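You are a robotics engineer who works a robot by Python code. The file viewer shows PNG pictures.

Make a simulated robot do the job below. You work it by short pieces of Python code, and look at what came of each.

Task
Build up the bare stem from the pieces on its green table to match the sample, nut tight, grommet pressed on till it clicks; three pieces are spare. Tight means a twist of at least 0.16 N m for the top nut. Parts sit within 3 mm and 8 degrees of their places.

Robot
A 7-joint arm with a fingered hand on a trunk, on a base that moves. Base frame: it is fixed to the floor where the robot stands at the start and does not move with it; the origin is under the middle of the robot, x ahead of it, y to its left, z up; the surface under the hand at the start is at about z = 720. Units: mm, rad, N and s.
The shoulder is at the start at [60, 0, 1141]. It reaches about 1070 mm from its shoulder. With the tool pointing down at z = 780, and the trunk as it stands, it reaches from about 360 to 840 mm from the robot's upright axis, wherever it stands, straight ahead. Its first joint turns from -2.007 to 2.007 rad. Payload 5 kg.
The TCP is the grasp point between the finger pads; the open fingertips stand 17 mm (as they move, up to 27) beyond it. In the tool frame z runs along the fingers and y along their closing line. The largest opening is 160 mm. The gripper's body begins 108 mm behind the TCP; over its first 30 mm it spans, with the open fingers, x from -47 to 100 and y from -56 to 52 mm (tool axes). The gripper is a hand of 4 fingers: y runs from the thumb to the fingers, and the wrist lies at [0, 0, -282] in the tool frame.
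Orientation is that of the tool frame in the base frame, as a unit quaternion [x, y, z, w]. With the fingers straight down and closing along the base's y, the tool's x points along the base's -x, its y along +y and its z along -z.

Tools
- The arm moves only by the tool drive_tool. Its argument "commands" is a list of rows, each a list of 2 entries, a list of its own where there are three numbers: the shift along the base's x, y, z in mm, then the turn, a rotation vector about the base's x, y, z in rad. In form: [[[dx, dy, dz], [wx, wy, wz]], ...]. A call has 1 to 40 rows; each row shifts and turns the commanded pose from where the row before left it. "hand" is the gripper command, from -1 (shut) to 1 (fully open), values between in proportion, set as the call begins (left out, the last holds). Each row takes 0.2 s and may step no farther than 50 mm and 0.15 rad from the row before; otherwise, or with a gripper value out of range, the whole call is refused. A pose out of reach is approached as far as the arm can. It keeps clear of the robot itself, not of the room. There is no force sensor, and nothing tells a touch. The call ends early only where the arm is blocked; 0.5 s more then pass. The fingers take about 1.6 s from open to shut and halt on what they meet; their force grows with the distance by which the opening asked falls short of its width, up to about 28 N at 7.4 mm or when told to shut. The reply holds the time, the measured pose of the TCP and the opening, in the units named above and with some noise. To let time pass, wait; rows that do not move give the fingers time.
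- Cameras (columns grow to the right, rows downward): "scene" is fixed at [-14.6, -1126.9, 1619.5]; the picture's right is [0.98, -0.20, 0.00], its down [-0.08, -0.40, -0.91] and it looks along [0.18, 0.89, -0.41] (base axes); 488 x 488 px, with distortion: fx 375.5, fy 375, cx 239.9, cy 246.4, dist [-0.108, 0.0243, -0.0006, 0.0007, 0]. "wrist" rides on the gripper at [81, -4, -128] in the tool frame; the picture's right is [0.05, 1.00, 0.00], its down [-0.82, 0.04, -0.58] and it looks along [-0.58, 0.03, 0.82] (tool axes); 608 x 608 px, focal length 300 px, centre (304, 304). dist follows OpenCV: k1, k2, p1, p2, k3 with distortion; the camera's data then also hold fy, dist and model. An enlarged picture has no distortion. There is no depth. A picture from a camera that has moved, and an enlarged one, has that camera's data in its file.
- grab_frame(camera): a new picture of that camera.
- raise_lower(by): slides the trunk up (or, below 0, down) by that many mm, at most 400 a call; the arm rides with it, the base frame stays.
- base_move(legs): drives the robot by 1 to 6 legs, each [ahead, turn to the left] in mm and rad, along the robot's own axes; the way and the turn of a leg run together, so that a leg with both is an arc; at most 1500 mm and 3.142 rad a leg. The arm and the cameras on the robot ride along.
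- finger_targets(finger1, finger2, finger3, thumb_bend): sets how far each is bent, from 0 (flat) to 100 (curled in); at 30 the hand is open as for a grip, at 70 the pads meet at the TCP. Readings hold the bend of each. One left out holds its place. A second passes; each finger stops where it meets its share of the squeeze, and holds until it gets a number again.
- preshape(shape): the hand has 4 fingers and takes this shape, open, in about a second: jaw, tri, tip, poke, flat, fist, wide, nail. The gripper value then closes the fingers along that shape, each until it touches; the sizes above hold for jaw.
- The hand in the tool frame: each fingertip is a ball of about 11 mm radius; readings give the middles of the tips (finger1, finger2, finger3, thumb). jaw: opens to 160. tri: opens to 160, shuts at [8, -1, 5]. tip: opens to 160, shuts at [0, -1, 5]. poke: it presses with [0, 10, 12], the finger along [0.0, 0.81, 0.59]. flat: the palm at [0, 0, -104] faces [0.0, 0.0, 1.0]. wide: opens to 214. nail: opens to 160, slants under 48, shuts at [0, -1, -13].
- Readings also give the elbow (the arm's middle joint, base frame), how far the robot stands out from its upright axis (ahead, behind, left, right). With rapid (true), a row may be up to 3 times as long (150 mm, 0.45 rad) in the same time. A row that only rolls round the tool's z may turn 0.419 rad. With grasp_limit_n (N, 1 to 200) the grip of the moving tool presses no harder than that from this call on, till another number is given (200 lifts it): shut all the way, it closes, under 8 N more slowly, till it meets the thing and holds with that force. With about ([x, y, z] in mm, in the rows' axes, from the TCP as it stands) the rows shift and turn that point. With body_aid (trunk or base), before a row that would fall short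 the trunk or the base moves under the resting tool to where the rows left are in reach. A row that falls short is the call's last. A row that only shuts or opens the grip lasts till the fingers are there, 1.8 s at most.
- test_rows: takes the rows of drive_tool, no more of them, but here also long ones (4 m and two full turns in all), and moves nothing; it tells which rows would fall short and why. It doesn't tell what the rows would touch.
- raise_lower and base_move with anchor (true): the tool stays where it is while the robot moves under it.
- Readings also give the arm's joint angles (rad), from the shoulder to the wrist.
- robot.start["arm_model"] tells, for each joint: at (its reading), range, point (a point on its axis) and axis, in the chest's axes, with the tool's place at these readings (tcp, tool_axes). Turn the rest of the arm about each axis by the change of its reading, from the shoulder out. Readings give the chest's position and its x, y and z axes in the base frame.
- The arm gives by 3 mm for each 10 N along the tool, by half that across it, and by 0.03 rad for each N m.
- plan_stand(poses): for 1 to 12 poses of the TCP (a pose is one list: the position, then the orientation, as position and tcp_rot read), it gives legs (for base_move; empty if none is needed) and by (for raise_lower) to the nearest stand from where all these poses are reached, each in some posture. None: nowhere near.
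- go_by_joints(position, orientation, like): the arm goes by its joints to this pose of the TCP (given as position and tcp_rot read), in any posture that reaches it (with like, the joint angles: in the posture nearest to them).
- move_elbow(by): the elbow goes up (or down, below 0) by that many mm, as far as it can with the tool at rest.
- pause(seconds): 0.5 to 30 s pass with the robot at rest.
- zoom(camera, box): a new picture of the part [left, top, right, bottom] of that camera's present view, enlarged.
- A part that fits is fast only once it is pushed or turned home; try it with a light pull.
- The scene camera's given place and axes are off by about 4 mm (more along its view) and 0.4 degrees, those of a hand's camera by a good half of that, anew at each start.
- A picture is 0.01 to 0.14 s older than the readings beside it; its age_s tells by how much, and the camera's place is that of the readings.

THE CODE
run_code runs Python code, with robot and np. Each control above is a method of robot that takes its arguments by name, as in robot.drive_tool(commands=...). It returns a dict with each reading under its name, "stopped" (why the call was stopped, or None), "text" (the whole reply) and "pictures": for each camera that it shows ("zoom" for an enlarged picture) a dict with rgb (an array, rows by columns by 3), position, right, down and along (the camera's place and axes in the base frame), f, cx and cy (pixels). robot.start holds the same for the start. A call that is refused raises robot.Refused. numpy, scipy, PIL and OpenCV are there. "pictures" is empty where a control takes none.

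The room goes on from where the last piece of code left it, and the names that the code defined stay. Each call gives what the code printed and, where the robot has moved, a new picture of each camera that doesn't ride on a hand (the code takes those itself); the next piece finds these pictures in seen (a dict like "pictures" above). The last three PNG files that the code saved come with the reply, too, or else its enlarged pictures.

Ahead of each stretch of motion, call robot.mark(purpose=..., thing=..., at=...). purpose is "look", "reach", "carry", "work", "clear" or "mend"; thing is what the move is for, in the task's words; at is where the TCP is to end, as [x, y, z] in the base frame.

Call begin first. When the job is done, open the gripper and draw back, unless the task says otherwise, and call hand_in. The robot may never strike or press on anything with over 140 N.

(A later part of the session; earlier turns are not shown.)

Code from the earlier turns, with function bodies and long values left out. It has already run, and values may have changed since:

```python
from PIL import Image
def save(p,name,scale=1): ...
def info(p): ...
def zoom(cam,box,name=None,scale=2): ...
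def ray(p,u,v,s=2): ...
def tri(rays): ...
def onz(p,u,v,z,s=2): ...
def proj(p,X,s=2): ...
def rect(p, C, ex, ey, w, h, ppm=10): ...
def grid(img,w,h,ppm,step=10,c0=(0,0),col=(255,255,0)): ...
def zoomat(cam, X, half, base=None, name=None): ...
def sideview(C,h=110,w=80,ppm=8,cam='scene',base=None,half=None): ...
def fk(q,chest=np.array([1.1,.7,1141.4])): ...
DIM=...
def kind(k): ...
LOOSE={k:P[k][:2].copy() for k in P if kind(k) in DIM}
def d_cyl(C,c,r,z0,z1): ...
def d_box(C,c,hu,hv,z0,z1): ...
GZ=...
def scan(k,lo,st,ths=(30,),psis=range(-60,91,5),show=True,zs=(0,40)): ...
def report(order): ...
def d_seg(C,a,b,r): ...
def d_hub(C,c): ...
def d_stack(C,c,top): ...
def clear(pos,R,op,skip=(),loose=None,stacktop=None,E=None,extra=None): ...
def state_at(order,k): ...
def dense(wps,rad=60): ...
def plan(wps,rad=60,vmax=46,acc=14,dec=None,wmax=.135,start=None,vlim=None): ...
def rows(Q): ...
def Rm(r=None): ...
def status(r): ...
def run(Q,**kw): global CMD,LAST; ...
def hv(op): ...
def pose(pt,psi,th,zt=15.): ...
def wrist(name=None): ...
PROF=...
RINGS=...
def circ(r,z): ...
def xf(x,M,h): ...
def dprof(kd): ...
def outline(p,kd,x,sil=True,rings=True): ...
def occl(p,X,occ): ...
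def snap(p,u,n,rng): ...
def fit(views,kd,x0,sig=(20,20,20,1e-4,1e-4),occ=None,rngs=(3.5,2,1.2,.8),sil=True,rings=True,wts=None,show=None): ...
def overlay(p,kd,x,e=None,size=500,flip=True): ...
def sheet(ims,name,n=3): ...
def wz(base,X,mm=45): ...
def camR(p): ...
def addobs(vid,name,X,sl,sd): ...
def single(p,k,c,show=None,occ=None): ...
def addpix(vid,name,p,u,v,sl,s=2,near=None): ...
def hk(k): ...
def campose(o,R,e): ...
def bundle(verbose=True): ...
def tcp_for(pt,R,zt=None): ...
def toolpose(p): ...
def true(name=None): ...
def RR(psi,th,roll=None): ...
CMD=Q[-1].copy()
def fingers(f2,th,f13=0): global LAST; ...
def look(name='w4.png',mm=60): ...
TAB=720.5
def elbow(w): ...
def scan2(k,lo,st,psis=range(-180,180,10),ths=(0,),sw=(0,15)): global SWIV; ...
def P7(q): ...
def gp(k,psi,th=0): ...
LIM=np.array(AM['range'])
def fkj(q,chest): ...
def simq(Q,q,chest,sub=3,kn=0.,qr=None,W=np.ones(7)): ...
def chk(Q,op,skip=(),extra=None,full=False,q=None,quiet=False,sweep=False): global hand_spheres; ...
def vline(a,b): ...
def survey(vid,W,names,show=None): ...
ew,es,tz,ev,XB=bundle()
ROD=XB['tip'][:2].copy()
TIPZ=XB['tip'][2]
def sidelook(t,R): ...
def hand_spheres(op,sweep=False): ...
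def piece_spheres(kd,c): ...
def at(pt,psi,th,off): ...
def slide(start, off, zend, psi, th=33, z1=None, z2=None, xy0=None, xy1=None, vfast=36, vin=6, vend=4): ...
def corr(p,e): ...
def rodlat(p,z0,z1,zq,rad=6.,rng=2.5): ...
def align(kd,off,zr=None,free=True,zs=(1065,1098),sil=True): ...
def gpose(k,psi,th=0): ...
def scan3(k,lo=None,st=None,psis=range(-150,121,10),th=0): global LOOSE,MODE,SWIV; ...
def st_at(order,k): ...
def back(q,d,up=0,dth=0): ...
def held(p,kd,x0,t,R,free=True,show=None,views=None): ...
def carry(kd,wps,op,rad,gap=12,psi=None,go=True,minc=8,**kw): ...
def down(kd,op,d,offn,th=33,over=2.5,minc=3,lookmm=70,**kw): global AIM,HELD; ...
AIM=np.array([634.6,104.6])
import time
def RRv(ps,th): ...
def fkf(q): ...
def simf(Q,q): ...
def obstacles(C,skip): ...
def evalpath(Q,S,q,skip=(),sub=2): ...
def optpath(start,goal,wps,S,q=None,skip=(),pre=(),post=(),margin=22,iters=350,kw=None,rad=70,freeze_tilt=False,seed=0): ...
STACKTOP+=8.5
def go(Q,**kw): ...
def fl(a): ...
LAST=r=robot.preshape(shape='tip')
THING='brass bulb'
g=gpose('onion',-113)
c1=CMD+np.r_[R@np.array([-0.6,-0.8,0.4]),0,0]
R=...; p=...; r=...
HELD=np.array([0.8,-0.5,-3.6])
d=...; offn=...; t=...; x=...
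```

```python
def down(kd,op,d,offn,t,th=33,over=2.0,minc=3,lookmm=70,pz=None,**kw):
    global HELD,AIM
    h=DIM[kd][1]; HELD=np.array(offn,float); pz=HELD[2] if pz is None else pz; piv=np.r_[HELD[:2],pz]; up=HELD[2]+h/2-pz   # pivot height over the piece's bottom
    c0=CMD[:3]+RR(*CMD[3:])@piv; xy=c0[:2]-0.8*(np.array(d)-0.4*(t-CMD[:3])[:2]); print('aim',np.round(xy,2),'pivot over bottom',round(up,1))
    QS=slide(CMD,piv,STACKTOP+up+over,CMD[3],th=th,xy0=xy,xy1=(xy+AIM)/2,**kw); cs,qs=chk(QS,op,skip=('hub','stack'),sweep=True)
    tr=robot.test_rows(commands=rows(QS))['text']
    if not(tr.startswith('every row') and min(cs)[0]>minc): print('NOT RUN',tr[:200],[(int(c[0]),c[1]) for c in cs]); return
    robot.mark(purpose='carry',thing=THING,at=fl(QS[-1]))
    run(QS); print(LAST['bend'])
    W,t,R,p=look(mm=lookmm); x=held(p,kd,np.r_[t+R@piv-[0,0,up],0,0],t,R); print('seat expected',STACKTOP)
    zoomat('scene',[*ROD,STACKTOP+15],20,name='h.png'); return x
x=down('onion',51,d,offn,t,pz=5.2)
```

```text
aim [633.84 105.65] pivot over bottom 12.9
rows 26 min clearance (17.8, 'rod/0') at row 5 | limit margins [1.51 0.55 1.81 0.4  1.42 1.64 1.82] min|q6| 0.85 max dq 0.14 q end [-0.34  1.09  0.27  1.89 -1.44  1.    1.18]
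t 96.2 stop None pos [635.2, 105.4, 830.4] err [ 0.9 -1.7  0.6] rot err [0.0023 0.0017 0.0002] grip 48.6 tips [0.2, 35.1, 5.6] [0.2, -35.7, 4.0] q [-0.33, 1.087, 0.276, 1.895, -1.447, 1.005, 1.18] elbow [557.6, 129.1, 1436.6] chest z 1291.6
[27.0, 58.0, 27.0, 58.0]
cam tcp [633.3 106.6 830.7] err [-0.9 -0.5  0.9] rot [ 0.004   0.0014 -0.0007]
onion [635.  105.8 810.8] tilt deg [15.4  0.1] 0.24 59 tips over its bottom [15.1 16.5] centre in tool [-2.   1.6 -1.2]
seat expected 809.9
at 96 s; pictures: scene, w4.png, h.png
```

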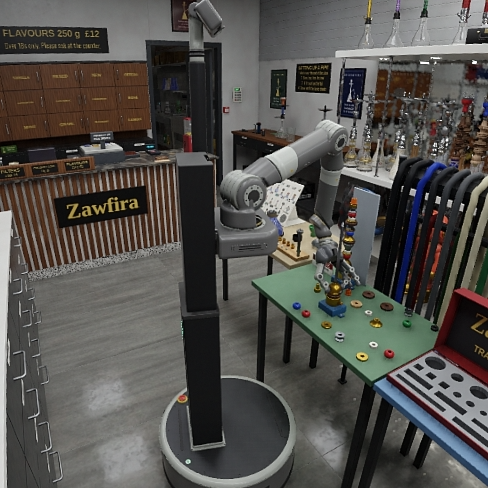

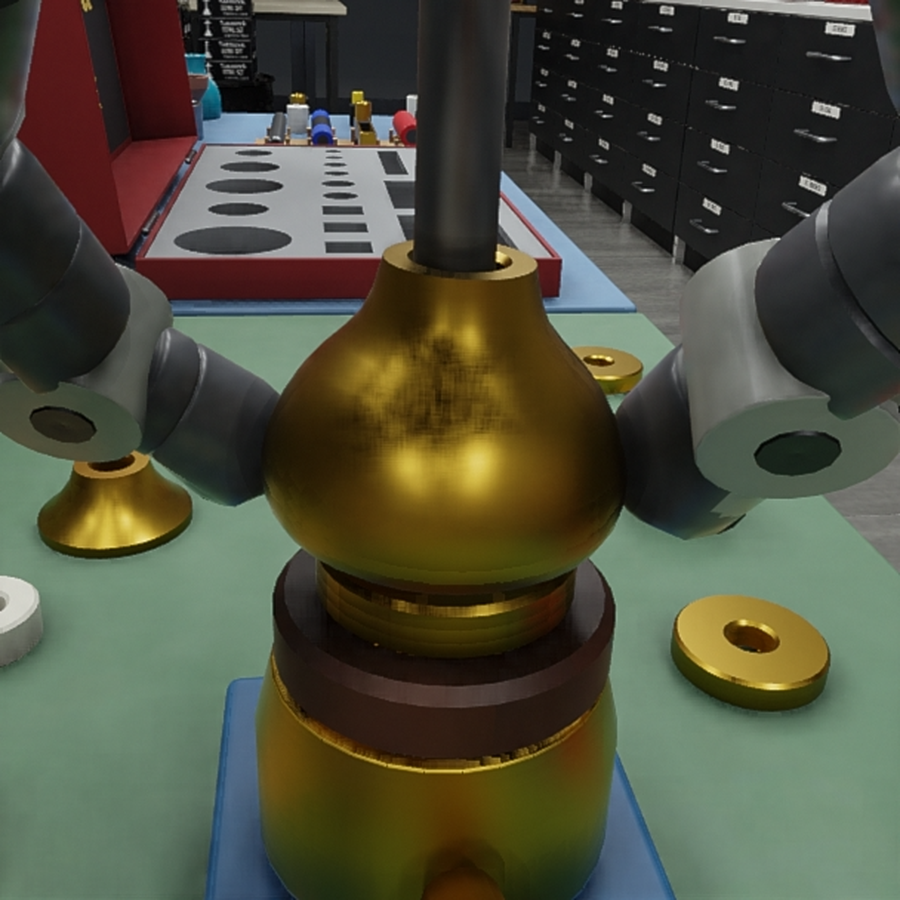

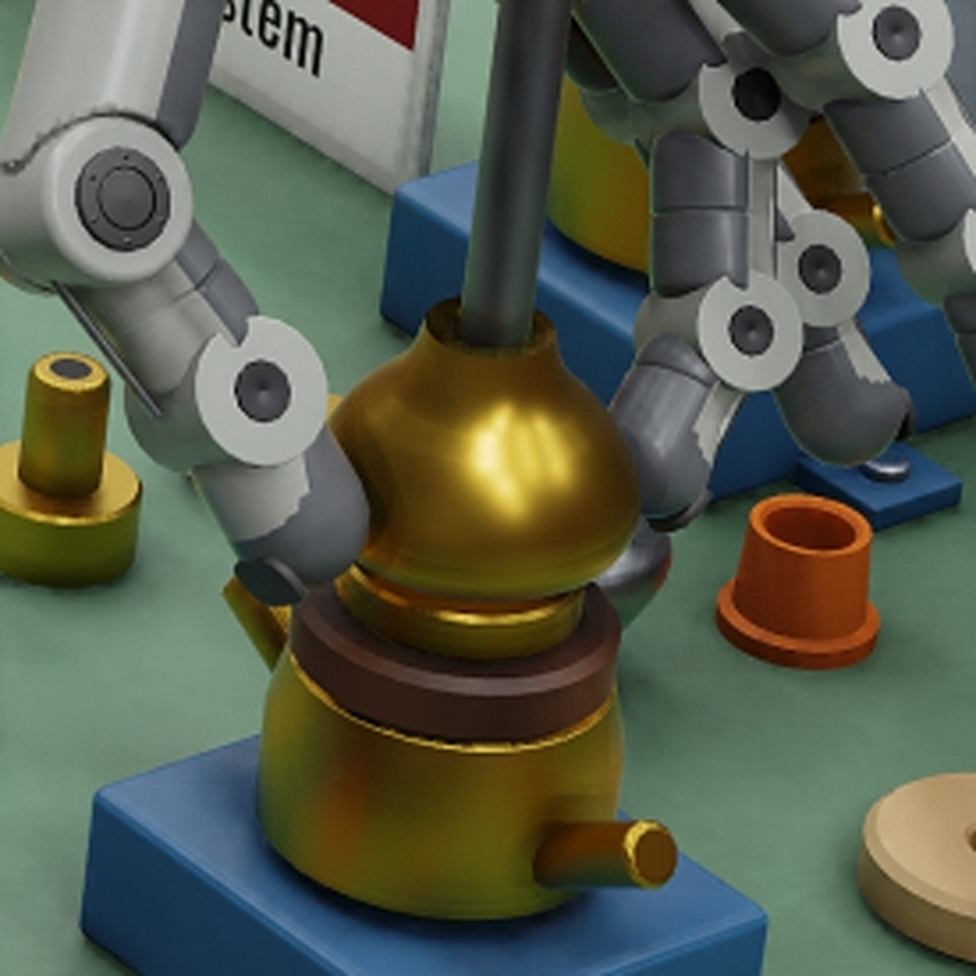

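```python
def optpath(start,goal,wps,S,q=None,skip=(),pre=(),post=(),margin=22,iters=400,kw=None,rad=70,freeze_tilt=False,seed=0,wsw=4.,quiet=False):
    q=LAST['joint angles'] if q is None else q; kw=dict(vmax=45,acc=11,dec=9) if kw is None else kw; rng=np.random.default_rng(seed)
    def build(W):
        pts=list(pre)+list(W)+list(post)+[goal]; rads=[35]*len(pre)+[rad]*len(W)+[35]*len(post)
        return plan(pts,rad=rads,start=start,**kw)
    def cost(W):
        Q=build(W); D,V,names,qs=evalpath(Q,S,q,skip)
        st=np.linalg.norm(np.diff(D[:,:3],axis=0),axis=1); s=np.r_[0,np.cumsum(st)]
        need=np.minimum(margin,np.minimum(V[:,:1]-1+.12*s,V[:,-1:]-1+.12*(s[-1]-s)))
        pen=(np.maximum(need-V,0).max(0)**2).sum()*.05
        m=np.minimum(qs-LIM[:,0],LIM[:,1]-qs); pen+=(np.maximum(.16-m,0)**2).sum()*300+np.maximum(abs(np.diff(qs,axis=0))-.11,0).sum()*20
        rot=np.radians(abs(np.diff(D[:,3:],axis=0)).sum()); a=np.diff(Q[:,:3],2,axis=0)
        return s[-1]/45+rot*2+pen+(a*a).sum()*.003+(np.maximum(-D[:,4],0)**2).sum()*.01+wsw*qs[-1,2]**2,Q,pen
    W=np.array(wps,float); best,Q,pen=cost(W); t0=time.time()
    for i in range(iters):
        sg=(1-i/iters)*.9+.1; W2=W.copy(); j=rng.integers(len(W)); m=rng.random(5)<.6
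        W2[j]+=rng.normal(size=5)*np.array([25,25,30,10,0 if freeze_tilt else 4])*sg*m
        c,Q2,p2=cost(W2)
        if c<best: best,Q,pen,W=c,Q2,p2,W2
        if time.time()-t0>40: break
    D,V,names,qs=evalpath(Q,S,q,skip); m=np.minimum(qs-LIM[:,0],LIM[:,1]-qs).min(0)
    print('cost %.1f pen %.1f rows %d its %d'%(best,pen,len(Q)-1,i),'wps',np.round(W).astype(int).tolist()); print(' clr',' '.join('%d%s'%(V[:,i].min(),names[V[:,i].argmin()][:4]) for i in range(0,len(D),2))); print(' margins',np.round(m,2),'q end',np.round(qs[-1],2))
    return Q,best,pen
def softland(goal,v0=5.,k=.45):
    return lambda x: v0+k*np.linalg.norm(x[:3]-goal[:3])
def KW(goal,start=None,**k):
    f=softland(goal); d=dict(vmax=45,acc=11,dec=9,vlim=f); d.update(k); return d
def wait(Q,n=2): return np.vstack([Q[:1]]*n+[Q])
STACKTOP+=44; GZ['red']=GZ['blue']=12.7
LOOSE['red2']=np.array([712.9,-221.0]); LOOSE['white2']=np.array([686.2,-159.2]); LOOSE['brassD']=np.array([615.0,-206.8])
g=gpose('red2',-62); S=hand_spheres(68)
def plan(wps,rad=60,vmax=46,acc=14,dec=None,wmax=.135,start=None,vlim=None):
    D=dense([CMD if start is None else start]+list(wps),rad)
    d=np.diff(D,axis=0); ds=np.maximum(np.linalg.norm(d[:,:3],axis=1),np.radians(np.hypot(d[:,3],d[:,4]))*vmax/wmax)+1e-9
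    s=np.r_[0,np.cumsum(ds)]; dec=acc if dec is None else dec
    S=np.linspace(0,s[-1],600); DD=np.stack([np.interp(S,s,D[:,j]) for j in range(5)],1); h=S[1]
    v=np.full(len(S),float(vmax))
    if vlim is not None: v=np.minimum(v,vlim(DD))
    v[0]=v[-1]=0; i=np.arange(len(S)); v2=v*v
    v2=np.minimum.accumulate(v2-2*acc*h*i)+2*acc*h*i; v2=(np.minimum.accumulate(v2[::-1]-2*dec*h*i)+2*dec*h*i)[::-1]; v=np.sqrt(np.maximum(v2,0))
    T=np.r_[0,np.cumsum(2*h/(v[1:]+v[:-1]))]; N=max(1,int(np.ceil(T[-1])))
    tt=np.linspace(0,T[-1],N+1)
    return np.stack([np.interp(tt,T,DD[:,j]) for j in range(5)],1)
def softland(goal,v0=5.,k=.45): return lambda X: v0+k*np.linalg.norm(X[:,:3]-goal[:3],axis=1)
Q,c,pen=optpath(CMD,g,[[637,125,1060,-82,33],[647,40,1075,-80,12],[700,-150,950,-65,0]],S,post=[g+[0,0,60,0,0]],skip=('red2',),kw=KW(g))
Q2,c2,pen2=optpath(CMD,g,[[500,170,880,-60,20],[490,20,860,-50,5],[620,-150,830,-60,0]],S,pre=[back(CMD,50,10)],post=[g+[0,0,60,0,0]],skip=('red2',),kw=KW(g))
```

```text
cost 25.6 pen 0.3 rows 24 its 399 wps [[637, 122, 1060, -82, 34], [643, 50, 1072, -77, 5], [680, -112, 946, -62, 0]]
 clr 4stac 4stac 5stac 12stac 23rod 27rod 26rod 25rod 26rod 29rod 31rod 32rod 22rod 47rod 83rod 115rod 132lid 107lid 82lid 63lid 52case 41bras 36bras 34bras 33bras
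 margins [1.24 0.71 1.97 0.37 1.41 1.65 1.82] q end [ 0.69  1.28  0.33  1.58 -0.98  0.5  -0.4 ]
cost 25.8 pen 0.2 rows 26 its 399 wps [[562, 120, 847, -28, 4], [510, 0, 887, -11, -6], [609, -135, 857, -31, 4]]
 clr 4stac 4stac 8stac 15stac 18stac 19stac 19stac 19stac 20stac 21stac 23stac 24rod 27rod 32rod 26rod 30stac 44stac 63stac 97bras 82whit 69whit 63bras 52bras 41bras 36bras 34bras 33bras
 margins [1.59 1.05 2.1  0.14 0.78 1.82 1.35] q end [ 0.07  1.31 -0.44  1.58 -1.96 -0.58  1.64]
at 96 s; pictures: none, as the robot has not moved
```

```python
robot.mark(purpose='clear',thing=THING,at=fl(Q[8])); THING='first red bead'; robot.mark(purpose='reach',thing=THING,at=fl(g))
r=go(wait(Q,2),hand=hv(66),grasp_limit_n=12)
W,t,R,p=look(mm=60); x=held(p,'red',np.r_[LOOSE['red2'],TAB],t,R,False)
ps=zoomat('scene',[*ROD,STACKTOP-20],18,name='h.png')
```

```text
t 102.7 stop None pos [713.5, -221.7, 738.9] err [-0.3 -1.2  0.5] rot err [ 0.0021  0.0034 -0.0001] grip 65.9 tips [-0.5, 44.1, 5.6] [0.2, -45.2, 3.8] q [0.684, 1.281, 0.332, 1.576, -0.967, 0.506, -0.415] elbow [523.7, -227.2, 1367.7] chest z 1292.5
cam tcp [ 713.6 -221.4  739. ] err [-0.2 -0.8  0.6] rot [0.0004 0.0011 0.001 ]
red [ 712.  -220.6  720.9] tilt deg [-0. -0.] 0.08 140 tips over its bottom [12.5 14.4] centre in tool [ 1.4 -1.1  5.7]
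at 103 s; pictures: scene, w4.png, h.png
```

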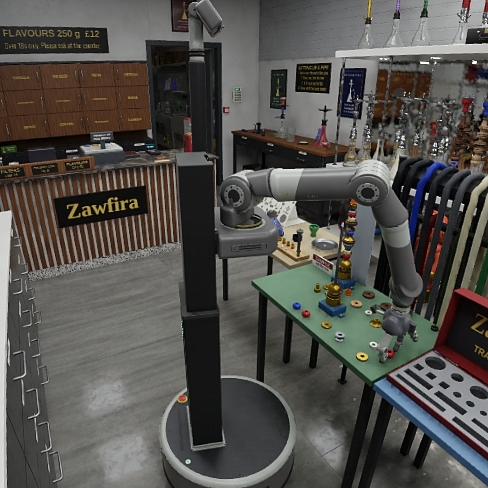

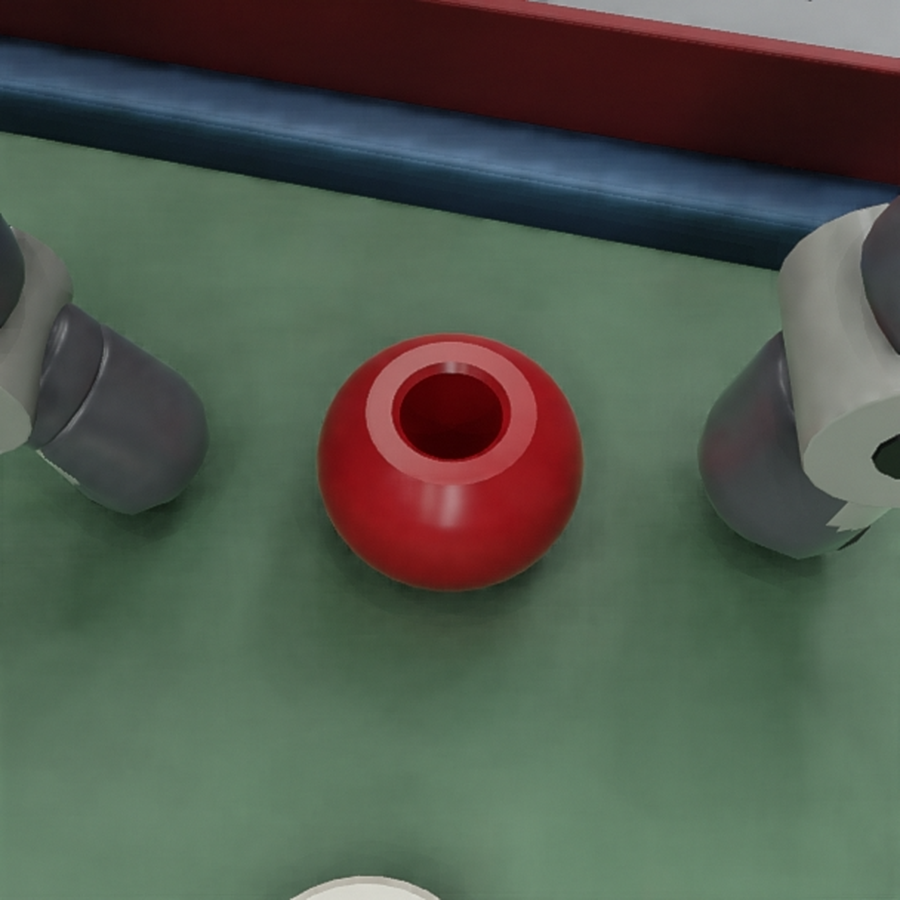

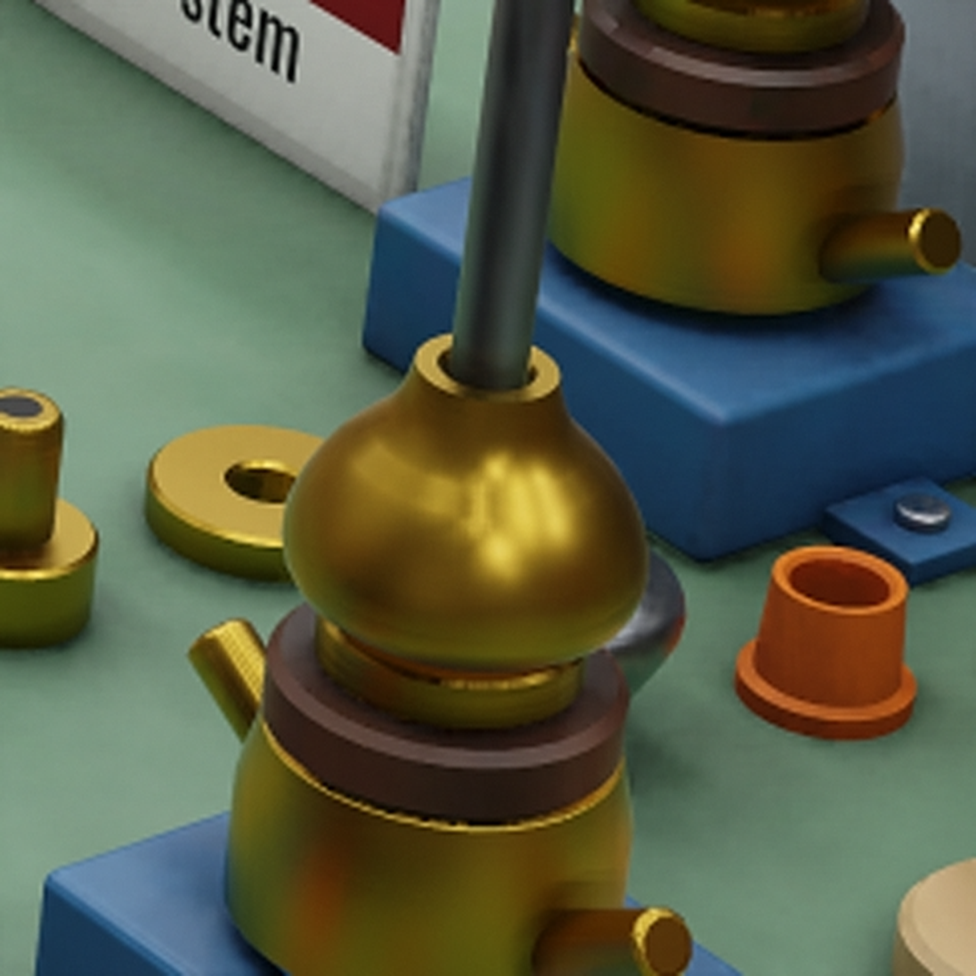

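```python
def shut(dtool,n,force):
    c1=CMD+np.r_[RR(*CMD[3:])@np.array(dtool,float),0,0]
    r=run(np.array([CMD]+[c1]*n),hand=-1,grasp_limit_n=force); print(r['bend']); return r
r=shut([1.0,0,0.4],6,8)
W,t,R,p=look(mm=60); x=held(p,'red',x,t,R)
LOOSE.pop('red2')
if 28<r['grip_width']<36:
    robot.mark(purpose='carry',thing=THING,at=[637,105,872])
    r=run(plan([CMD+[0,0,12,0,0]],vmax=6,acc=3)); print(r['bend'])
    W,t,R,p=look(mm=60); x=held(p,'red',x+[0,0,12,0,0],t,R)
```

```text
t 104.4 stop None pos [712.6, -219.9, 739.7] err [-0.7 -0.3  1.7] rot err [ 0.0021  0.0034 -0.0001] grip 30.3 tips [-0.6, 26.1, 7.8] [0.2, -29.0, 5.8] q [0.682, 1.279, 0.33, 1.581, -0.967, 0.503, -0.41] elbow [523.7, -227.2, 1367.7] chest z 1292.5
[1.0, 62.0, 2.0, 62.0]
cam tcp [ 713.5 -220.9  739.5] err [ 0.2 -1.2  1.5] rot [-0.0008  0.0033 -0.0009]
red [ 712.  -221.7  721.1] tilt deg [-1.1 -0.5] 0.07 112 tips over its bottom [10.6 12.8] centre in tool [-0.  -1.6  6. ]
t 105.7 stop None pos [712.7, -219.7, 751.3] err [-0.6 -0.1  1.3] rot err [ 0.0021  0.0034 -0.0001] grip 29.8 tips [-0.2, 25.0, 5.7] [0.4, -27.3, 3.6] q [0.7, 1.251, 0.353, 1.606, -0.99, 0.524, -0.403] elbow [520.1, -236.2, 1374.9] chest z 1289.4
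[22.0, 63.0, 23.0, 62.0]
cam tcp [ 712.3 -220.1  750.9] err [-1.  -0.4  0.9] rot [-0.0007  0.0035  0.0013]
red [ 711.  -221.7  731.5] tilt deg [-0.6 -0.8] 0.08 105 tips over its bottom [13.7 15.9] centre in tool [-0.8 -1.8  6.9]
at 106 s; pictures: scene, w4.png
```

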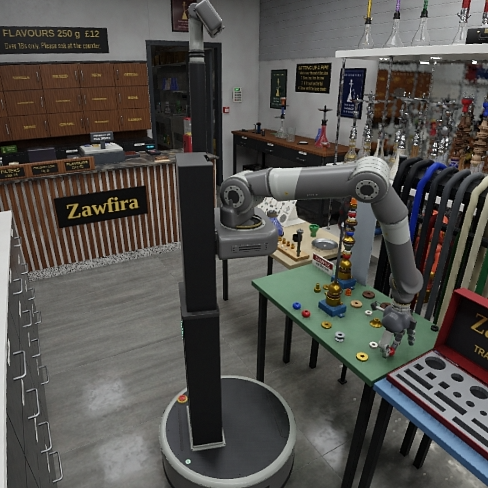

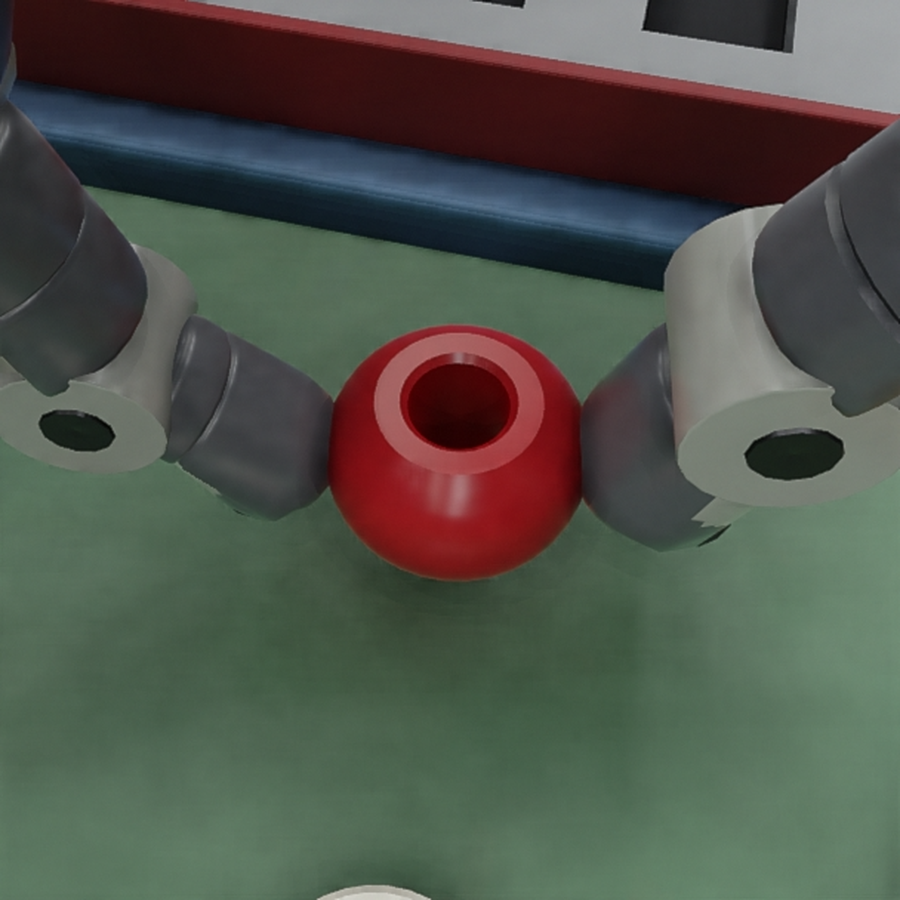

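```python
o0=R.T@(x[:3]+[0,0,12.5]-t); u0=proj(W,x[:3]+[0,0,12.5],1)
LAST=r=robot.pause(seconds=1.0); status(r)
W,t,R,p=look(mm=60); x=held(p,'red',x,t,R); print('image shift px',proj(W,x[:3]+[0,0,12.5],1)-u0)
```

```text
t 106.7 stop None pos [712.7, -219.6, 751.1] err [-0.6  0.   1.1] rot err [ 0.0021  0.0034 -0.0001] grip 29.8 tips [-0.2, 25.0, 5.7] [0.4, -27.3, 3.6] q [0.7, 1.251, 0.353, 1.606, -0.99, 0.524, -0.403] elbow [517.1, -233.5, 1375.5] chest z 1289.4
cam tcp [ 712.3 -219.9  750.7] err [-1.1 -0.3  0.7] rot [-0.0004  0.0039  0.0014]
red [ 711.7 -222.5  728.5] tilt deg [ 1.6 -0.5] 0.15 103 tips over its bottom [16.3 18.6] centre in tool [-2.  -1.7  9.6]
image shift px [ 0.20000092 -0.75223983]
at 107 s; pictures: scene, w4.png
```

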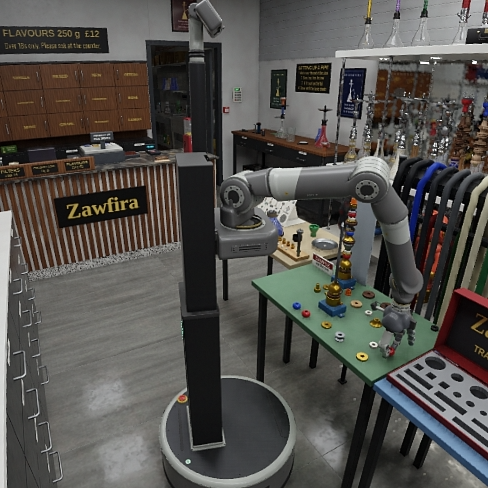

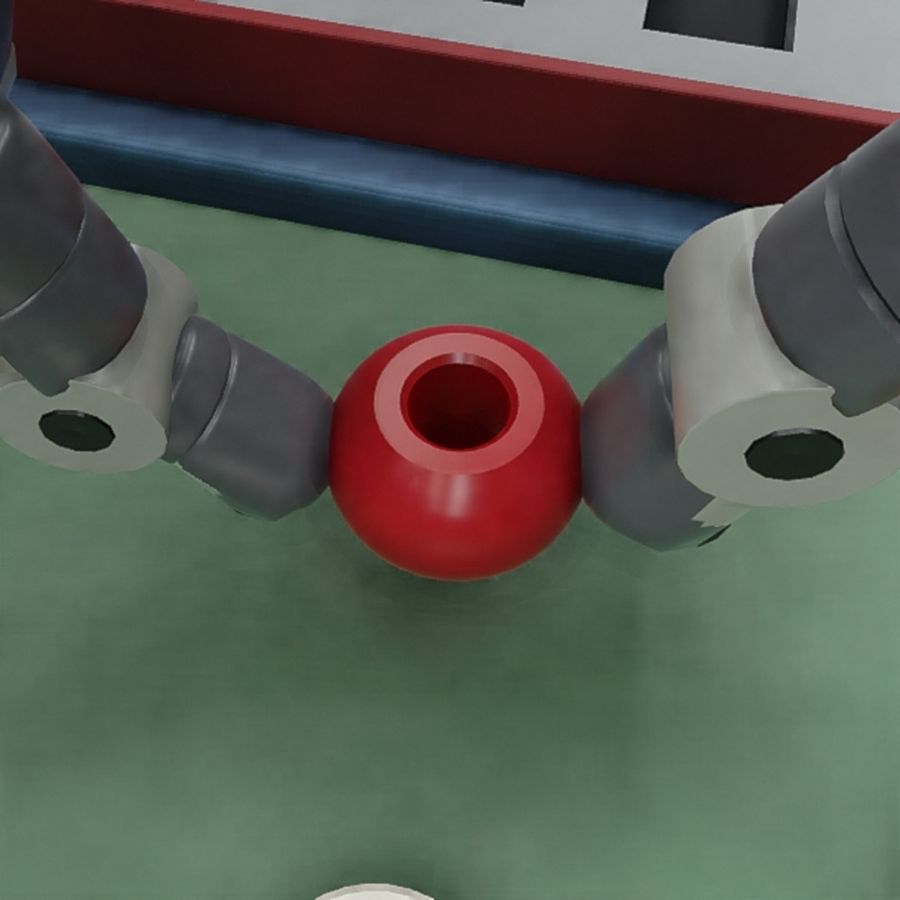

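```python
for k in ('red','blue'): RINGS[k]=[(6.5,24),(10.7,25)]
def align(kd,off,zr=None,free=True,zs=(1065,1098),sil=True,sz=20):
    W,t,R=true(); h=DIM[kd][1]; c=t+R@off; show=[]
    p=wz(W,c,DIM[kd][0]*.5+22); tp=[t+R@np.array(a) for a in LAST['fingertips']]; occ=np.array([[*tp[1],12.5],[*tp[3],14.5]])
    x,e,n=fit([p],kd,np.r_[c-[0,0,h/2],0,0],sig=(20,20,sz)+((.2,.2) if free else (1e-4,1e-4)),occ=occ,rngs=(4,3,2,1.2,.8),show=show,sil=sil)
    bot=xf(x,np.zeros((1,3)),h)[0]; offn=R.T@(x[:3]+[0,0,h/2]-t)
    print('wrist fit',np.round(x[:3],1),'tilt',np.round(np.degrees(x[3:]),1),e,n,'centre in tool',np.round(offn,1))
    ps=corr(zoomat('scene',[*ROD,(TIPZ+c[2])/2-8],13),es); n2,o2,s2,w2,k2=rodlat(ps,*zs,TIPZ)
    zr=zr or (max(STACKTOP+12,960),max(1050,STACKTOP+25))
    if zr[1]<1075:
        pr=wz(W,[*ROD,np.mean(zr)],55); n1,o1,s1,w1,k1=rodlat(pr,*zr,TIPZ)
    else:
        d_=np.r_[ROD,0]-W['position']; d_[2]=0; d_/=np.linalg.norm(d_); n1=np.array([d_[1],-d_[0],0]); o1,s1,w1,k1=RODLAT,0,0,0
    a1=(bot[:2]-ROD)@n1[:2]-o1
    xs,e2,m2=fit([ps],kd,x,sig=(3,3,5,1e-4,1e-4),occ=occ,rngs=(4,2,1.2,.8),show=show,sil=sil); bs=xf(xs,np.zeros((1,3)),h)[0]; a2=(bs[:2]-ROD)@n2[:2]-o2
    A=np.array([n1[:2]/.25,n2[:2]/.25,[1/1.2,0],[0,1/1.2]]); b=np.r_[a1/.25,a2/.25,(bot[:2]-ROD)/1.2]; d=np.linalg.lstsq(A,b,rcond=None)[0]
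    print('rod lat wrist',round(o1,2),s1,w1,k1,'scene',round(o2,2),s2,w2,k2,'| scene fit',np.round(xs[:3],1),e2,m2)
    print('piece-rod lateral: wrist',round(a1,2),'scene',round(a2,2),'=> offset',np.round(d,2),'plain',np.round(bot[:2]-ROD,2),'gap over tip',round(bot[2]-TIPZ,1))
    sheet([np.array(Image.fromarray(a).resize((600,600))) for a in show],'fit.png',2)
    return d,offn,t,x
RODLAT=1.5
HELD=np.array([-0.2,-1.7,6.1]); AIM=np.array([634.4,104.8])
if carry('red',[CMD+[-10,15,170,-4,0],[660,-10,1158,-78,0]],30,[90,60]):
    d,offn,t,x=align('red',HELD,sz=.1)
```

```text
rows 20 min clearance (11.0, 'rod/56') at row 20 | limit margins [1.17 0.57 1.69 0.45 1.87 1.84 2.6 ] min|q6| 0.52 max dq 0.09 q end [ 0.54  0.27  0.87  2.12 -0.54  1.02  0.08]
t 111.1 stop None pos [635.7, 104.8, 1150.8] err [-0.4 -0.4  0.2] rot err [0.0039 0.0045 0.0033] grip 30.0 tips [-0.2, 25.0, 5.7] [0.4, -27.3, 3.6] q [0.524, 0.267, 0.853, 2.11, -0.529, 1.021, 0.061] elbow [344.5, -38.1, 1658.0] chest z 1290.6
[22.0, 63.0, 23.0, 62.0]
cam tcp [ 636.5  104.8 1151.4] err [ 0.5 -0.4  0.8] rot [0.0003 0.0064 0.0029]
wrist fit [ 634.9  104.  1132.8] tilt [-0.6 -0.6] 0.07 134 centre in tool [-0.6 -1.8  6.1]
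rod lat wrist 1.73 0.08 -0.05 40 scene 0.16 0.08 -0.26 39 | scene fit [ 637.3  102.9 1132.9] 0.2 147
piece-rod lateral: wrist -1.11 scene 1.8 => offset [ 1.33 -1.08] plain [-0.68  0.28] gap over tip 12.8
at 111 s; pictures: scene, fit.png
```

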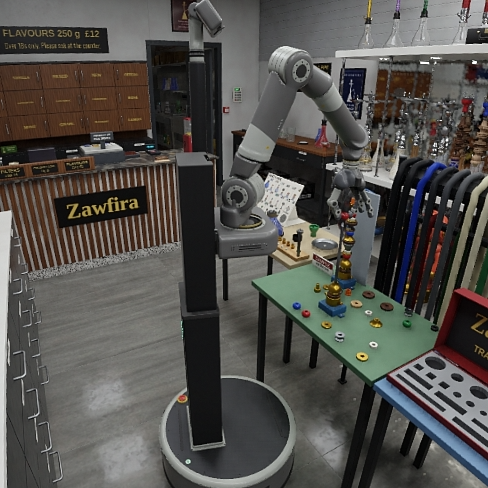

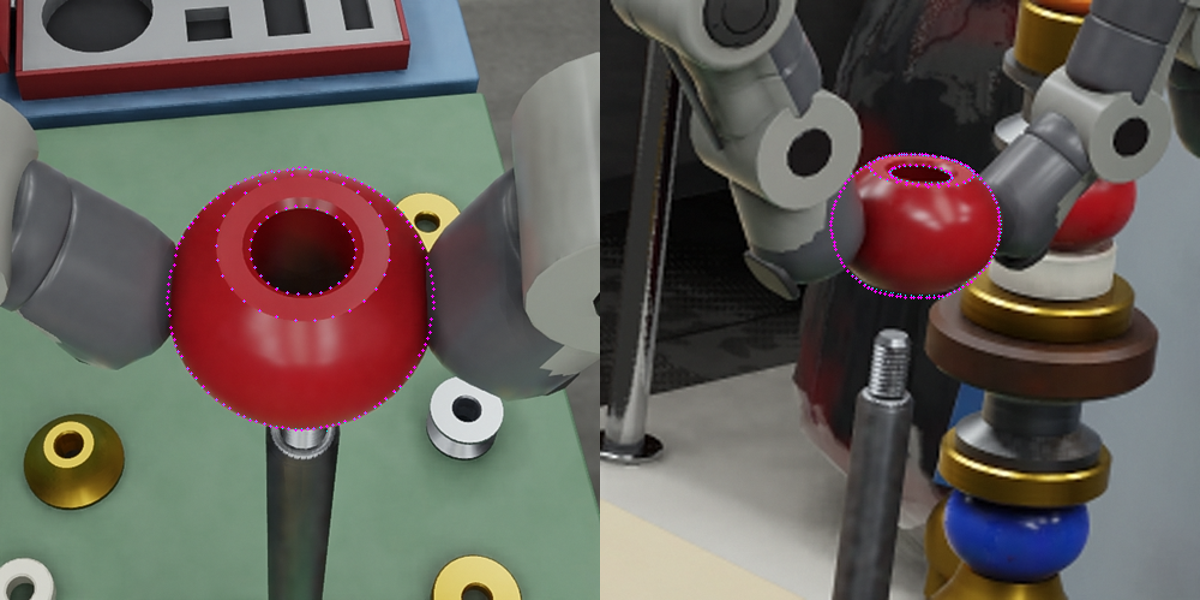

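```python
x=down('red',31,d,offn,t,pz=5.2,over=1.5)
```

```text
aim [633.5  105.13] pivot over bottom 13.4
rows 25 min clearance (8.9, 'rod/0') at row 5 | limit margins [1.43 0.58 1.71 0.4  1.41 1.6  1.88] min|q6| 0.87 max dq 0.14 q end [-0.28  1.    0.34  1.94 -1.45  1.08  1.13]
t 116.5 stop None pos [634.7, 108.0, 874.2] err [-0.4 -0.6  1.4] rot err [ 0.0012 -0.0024  0.0013] grip 29.0 tips [-0.3, 23.3, 5.1] [-0.2, -25.2, 4.2] q [-0.272, 1.0, 0.349, 1.944, -1.456, 1.084, 1.129] elbow [549.2, 106.6, 1469.5] chest z 1291.7
[23.0, 64.0, 24.0, 63.0]
cam tcp [635.  108.7 874.7] err [-0.1  0.1  1.8] rot [ 0.0002 -0.002  -0.0029]
red [633.9 103.1 855.3] tilt deg [1.8 1.7] 0.12 111 tips over its bottom [15.3 15.9] centre in tool [-0.8 -1.9  8.7]
seat expected 853.9
at 117 s; pictures: scene, w4.png, h.png
```

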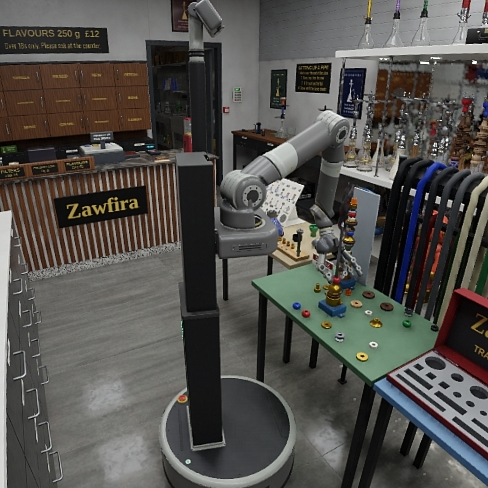

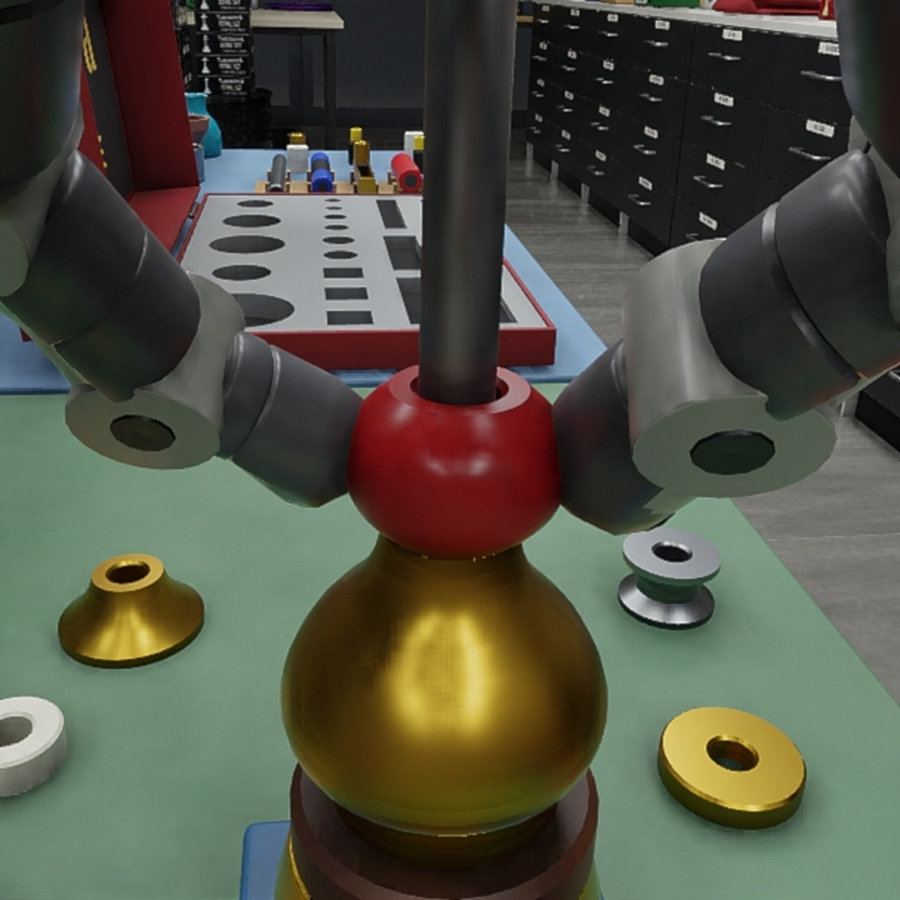

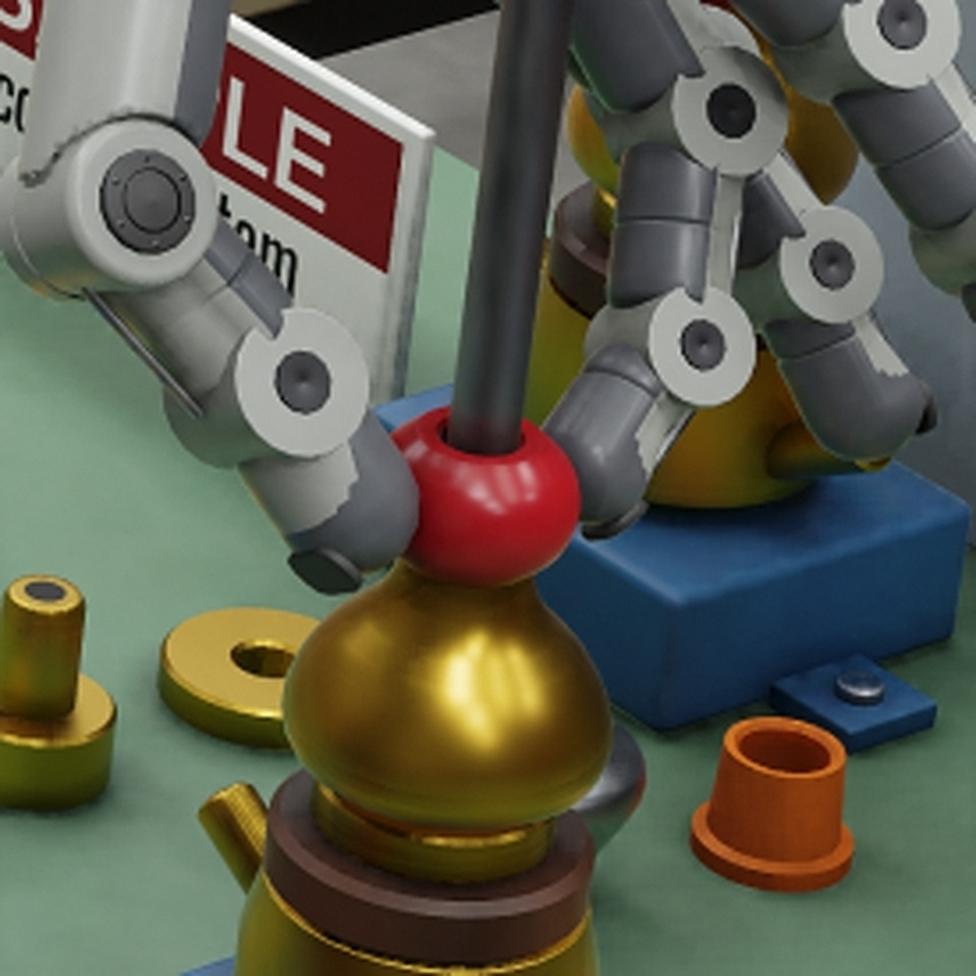

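```python
STACKTOP+=25; MODE='nail'
scan3('brassD',st=STACKTOP,psis=range(-115,-79,5)); scan3('brassC',st=STACKTOP,psis=range(-115,-79,5))
g=gpose('brassD',-98); S=hand_spheres(60)
Q,c,pen=optpath(CMD,g,[[637,122,1060,-82,34],[640,40,1075,-88,8],[620,-130,940,-95,0]],S,post=[g+[0,0,60,0,0]],skip=('brassD',),kw=KW(g))
```

```text
brassD -110:3case/ -105:11case/ -100:19case/ -95:16white -90:9white -85:2white
brassC -105:6stack -100:13stack -95:11lug/4 -90:2lug/4
cost 23.5 pen 0.0 rows 23 its 399 wps [[637, 119, 1060, -88, 35], [635, 27, 1068, -88, 0], [627, -102, 937, -97, 0]]
 clr 2stac 2stac 9stac 22rod 24rod 24rod 23rod 25rod 26rod 33rod 38rod 27rod 40rod 70rod 97rod 123rod 112spoo 74case 41case 24case 22case 22case 22case 22case
 margins [1.32 0.73 1.91 0.33 1.41 1.58 1.88] q end [ 0.59  1.21  0.11  1.86 -0.95  0.15  0.46]
at 117 s; pictures: none, as the robot has not moved
```

```python
robot.mark(purpose='clear',thing=THING,at=fl(CMD))
LAST=r=robot.preshape(shape='nail'); status(r)
THING='second brass washer'; robot.mark(purpose='reach',thing=THING,at=fl(g))
r=go(Q,hand=hv(48.5),grasp_limit_n=10)
W,t,R,p=look(mm=55); x=held(p,'brass',np.r_[LOOSE['brassD'],TAB],t,R,False)
ps=zoomat('scene',[*ROD,STACKTOP-30],20,name='h.png')
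```

```text
t 117.5 stop None pos [634.2, 108.3, 873.3] err [-0.9 -0.3  0.5] rot err [0.0037 0.0005 0.0006] grip 158.9 tips [-0.7, 86.1, 7.5] [0.3, -88.0, 5.9] q [-0.272, 1.002, 0.349, 1.946, -1.457, 1.082, 1.129] elbow [548.1, 108.3, 1466.8] chest z 1291.7
t 122.5 stop None pos [617.3, -208.2, 723.4] err [ 0.8 -1.2  0.3] rot err [0.003  0.0026 0.0024] grip 48.6 tips [0.0, 35.1, -10.8] [0.0, -36.7, -14.0] q [0.572, 1.206, 0.093, 1.852, -0.817, 0.14, 0.342] elbow [536.9, -201.1, 1390.7] chest z 1292.0
cam tcp [ 617.  -208.3  724.1] err [ 0.5 -1.3  1. ] rot [0.0019 0.0018 0.0016]
brass [ 613.5 -206.7  720.7] tilt deg [-0. -0.] 0.01 60 tips over its bottom [14.  17.4] centre in tool [ 1.1 -3.6 -0.9]
at 123 s; pictures: scene, w4.png, h.png
```

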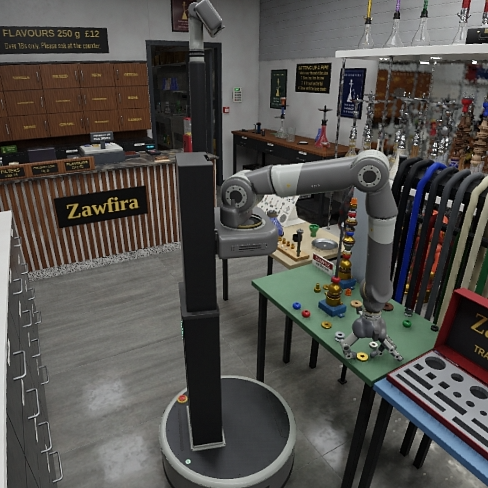

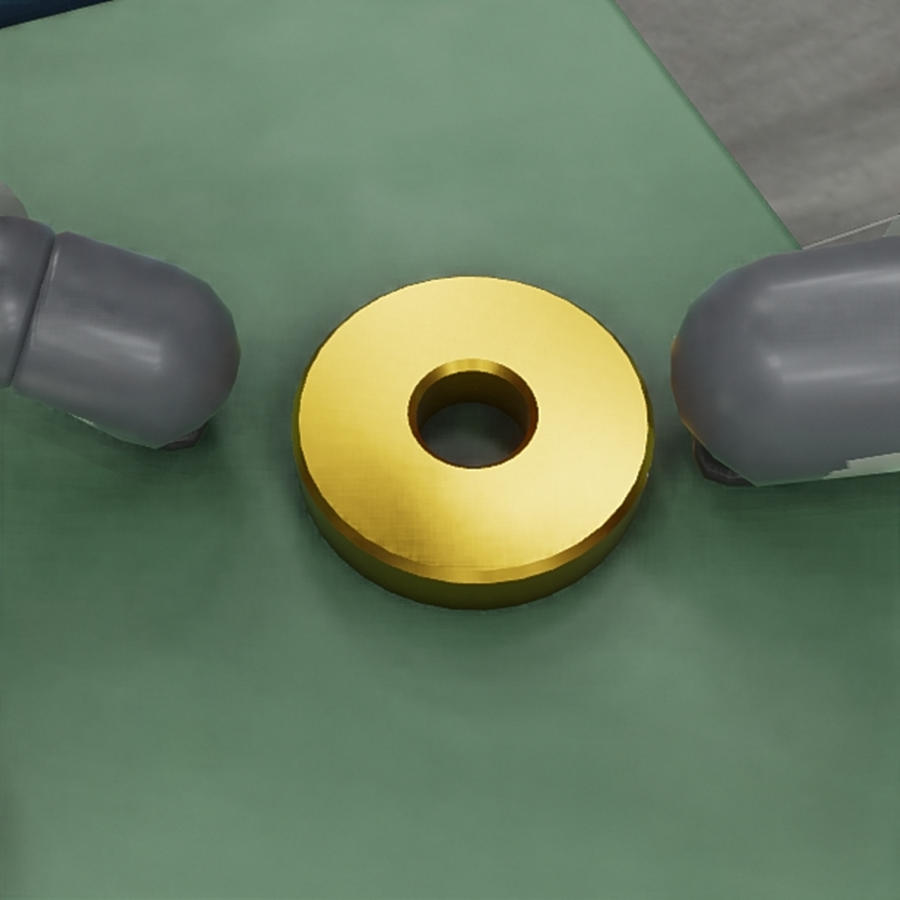

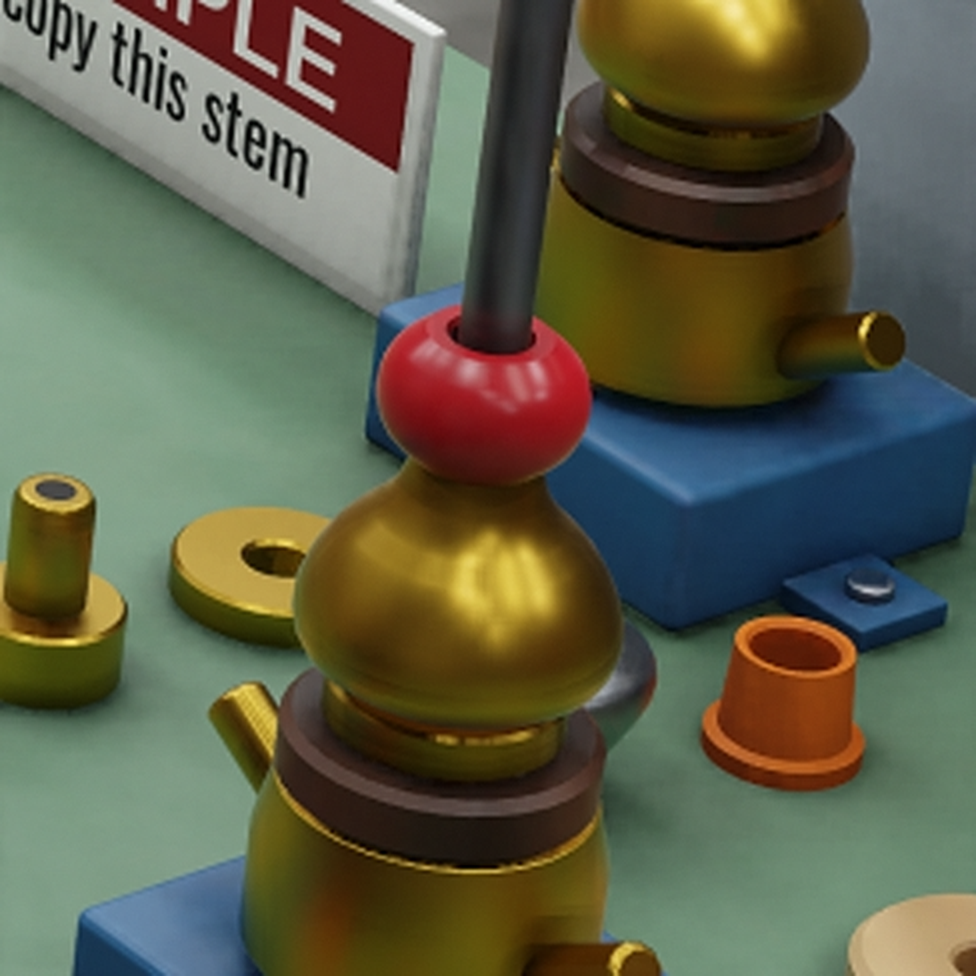

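```python
def stacktop(kd):
    h=DIM[kd][1]; ps=corr(zoomat('scene',[*ROD,STACKTOP-h/2],12),es)
    x,e,n=fit([ps],kd,np.r_[ROD,STACKTOP-h],sig=(.15,.15,20,1e-4,1e-4),rngs=(3,2,1.2,.8),sil=kd not in('cone','bell','onion')); print('stack top by scene',round(x[2]+h,1),'expected',round(STACKTOP,1),e,n); return x[2]+h
stacktop('red')
r=shut([0.6,-0.8,0.3],5,5)
W,t,R,p=look(mm=55); x=held(p,'brass',x,t,R); offn=R.T@(x[:3]+[0,0,4.25]-t)
if 30<r['grip_width']<36 and offn[2]<0.6:
    LOOSE.pop('brassD'); HELD=offn+[0,0,.6]
    if carry('brass',[CMD+[0,8,180,4,0],[628,-10,1150,-86,0]],33,[90,60],vlim=lambda X:7+.45*(X[:,2]-723)):
        d,offn,t,x=align('brass',HELD,sil=False)
```

```text
stack top by scene 881.3 expected 878.9 0.21 155
t 124.0 stop None pos [617.8, -207.3, 723.3] err [ 2.  -1.   0.5] rot err [-0.0017 -0.0041  0.0024] grip 32.5 tips [-0.1, 25.7, -12.4] [0.0, -31.5, -13.9] q [0.564, 1.204, 0.086, 1.857, -0.813, 0.127, 0.351] elbow [540.0, -193.2, 1393.0] chest z 1292.0
[11.0, 67.0, 11.0, 51.0]
cam tcp [ 617.4 -207.4  725.7] err [ 1.6 -1.1  2.9] rot [-0.0028 -0.0038  0.0028]
brass [ 614.7 -207.4  721.8] tilt deg [-0.2 -0.2] 0.02 52 tips over its bottom [16.4 17.6] centre in tool [-0.3 -2.6 -0.4]
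rows 20 min clearance (9.2, 'white2/49') at row 2 | limit margins [1.15 0.54 1.7  0.34 2.03 1.88 2.65] min|q6| 0.13 max dq 0.1 q end [ 0.53  0.3   0.87  2.13 -0.57  0.98  0.13]
t 128.3 stop None pos [635.0, 103.0, 1136.4] err [-2.  -2.5 -0. ] rot err [0.0041 0.0017 0.0005] grip 31.8 tips [-0.1, 25.7, -12.4] [-0.3, -29.7, -13.3] q [0.559, 0.312, 0.897, 2.129, -0.583, 0.981, 0.131] elbow [356.9, -47.4, 1653.5] chest z 1292.1
[22.0, 67.0, 13.0, 51.0]
cam tcp [ 636.6  103.4 1136.7] err [-0.4 -2.   0.3] rot [0.0031 0.002  0.0002]
wrist fit [ 633.9  106.  1136.3] tilt [-0.1  0.1] 0.1 41 centre in tool [ 2.9 -2.3 -3.8]
rod lat wrist 1.51 0.09 -0.15 40 scene 0.2 0.08 -0.2 40 | scene fit [ 634.   106.1 1137.3] 0.42 26
piece-rod lateral: wrist -0.22 scene -2.81 => offset [-0.71  4.4 ] plain [-1.74  2.44] gap over tip 16.3
at 128 s; pictures: scene, w4.png, fit.png
```

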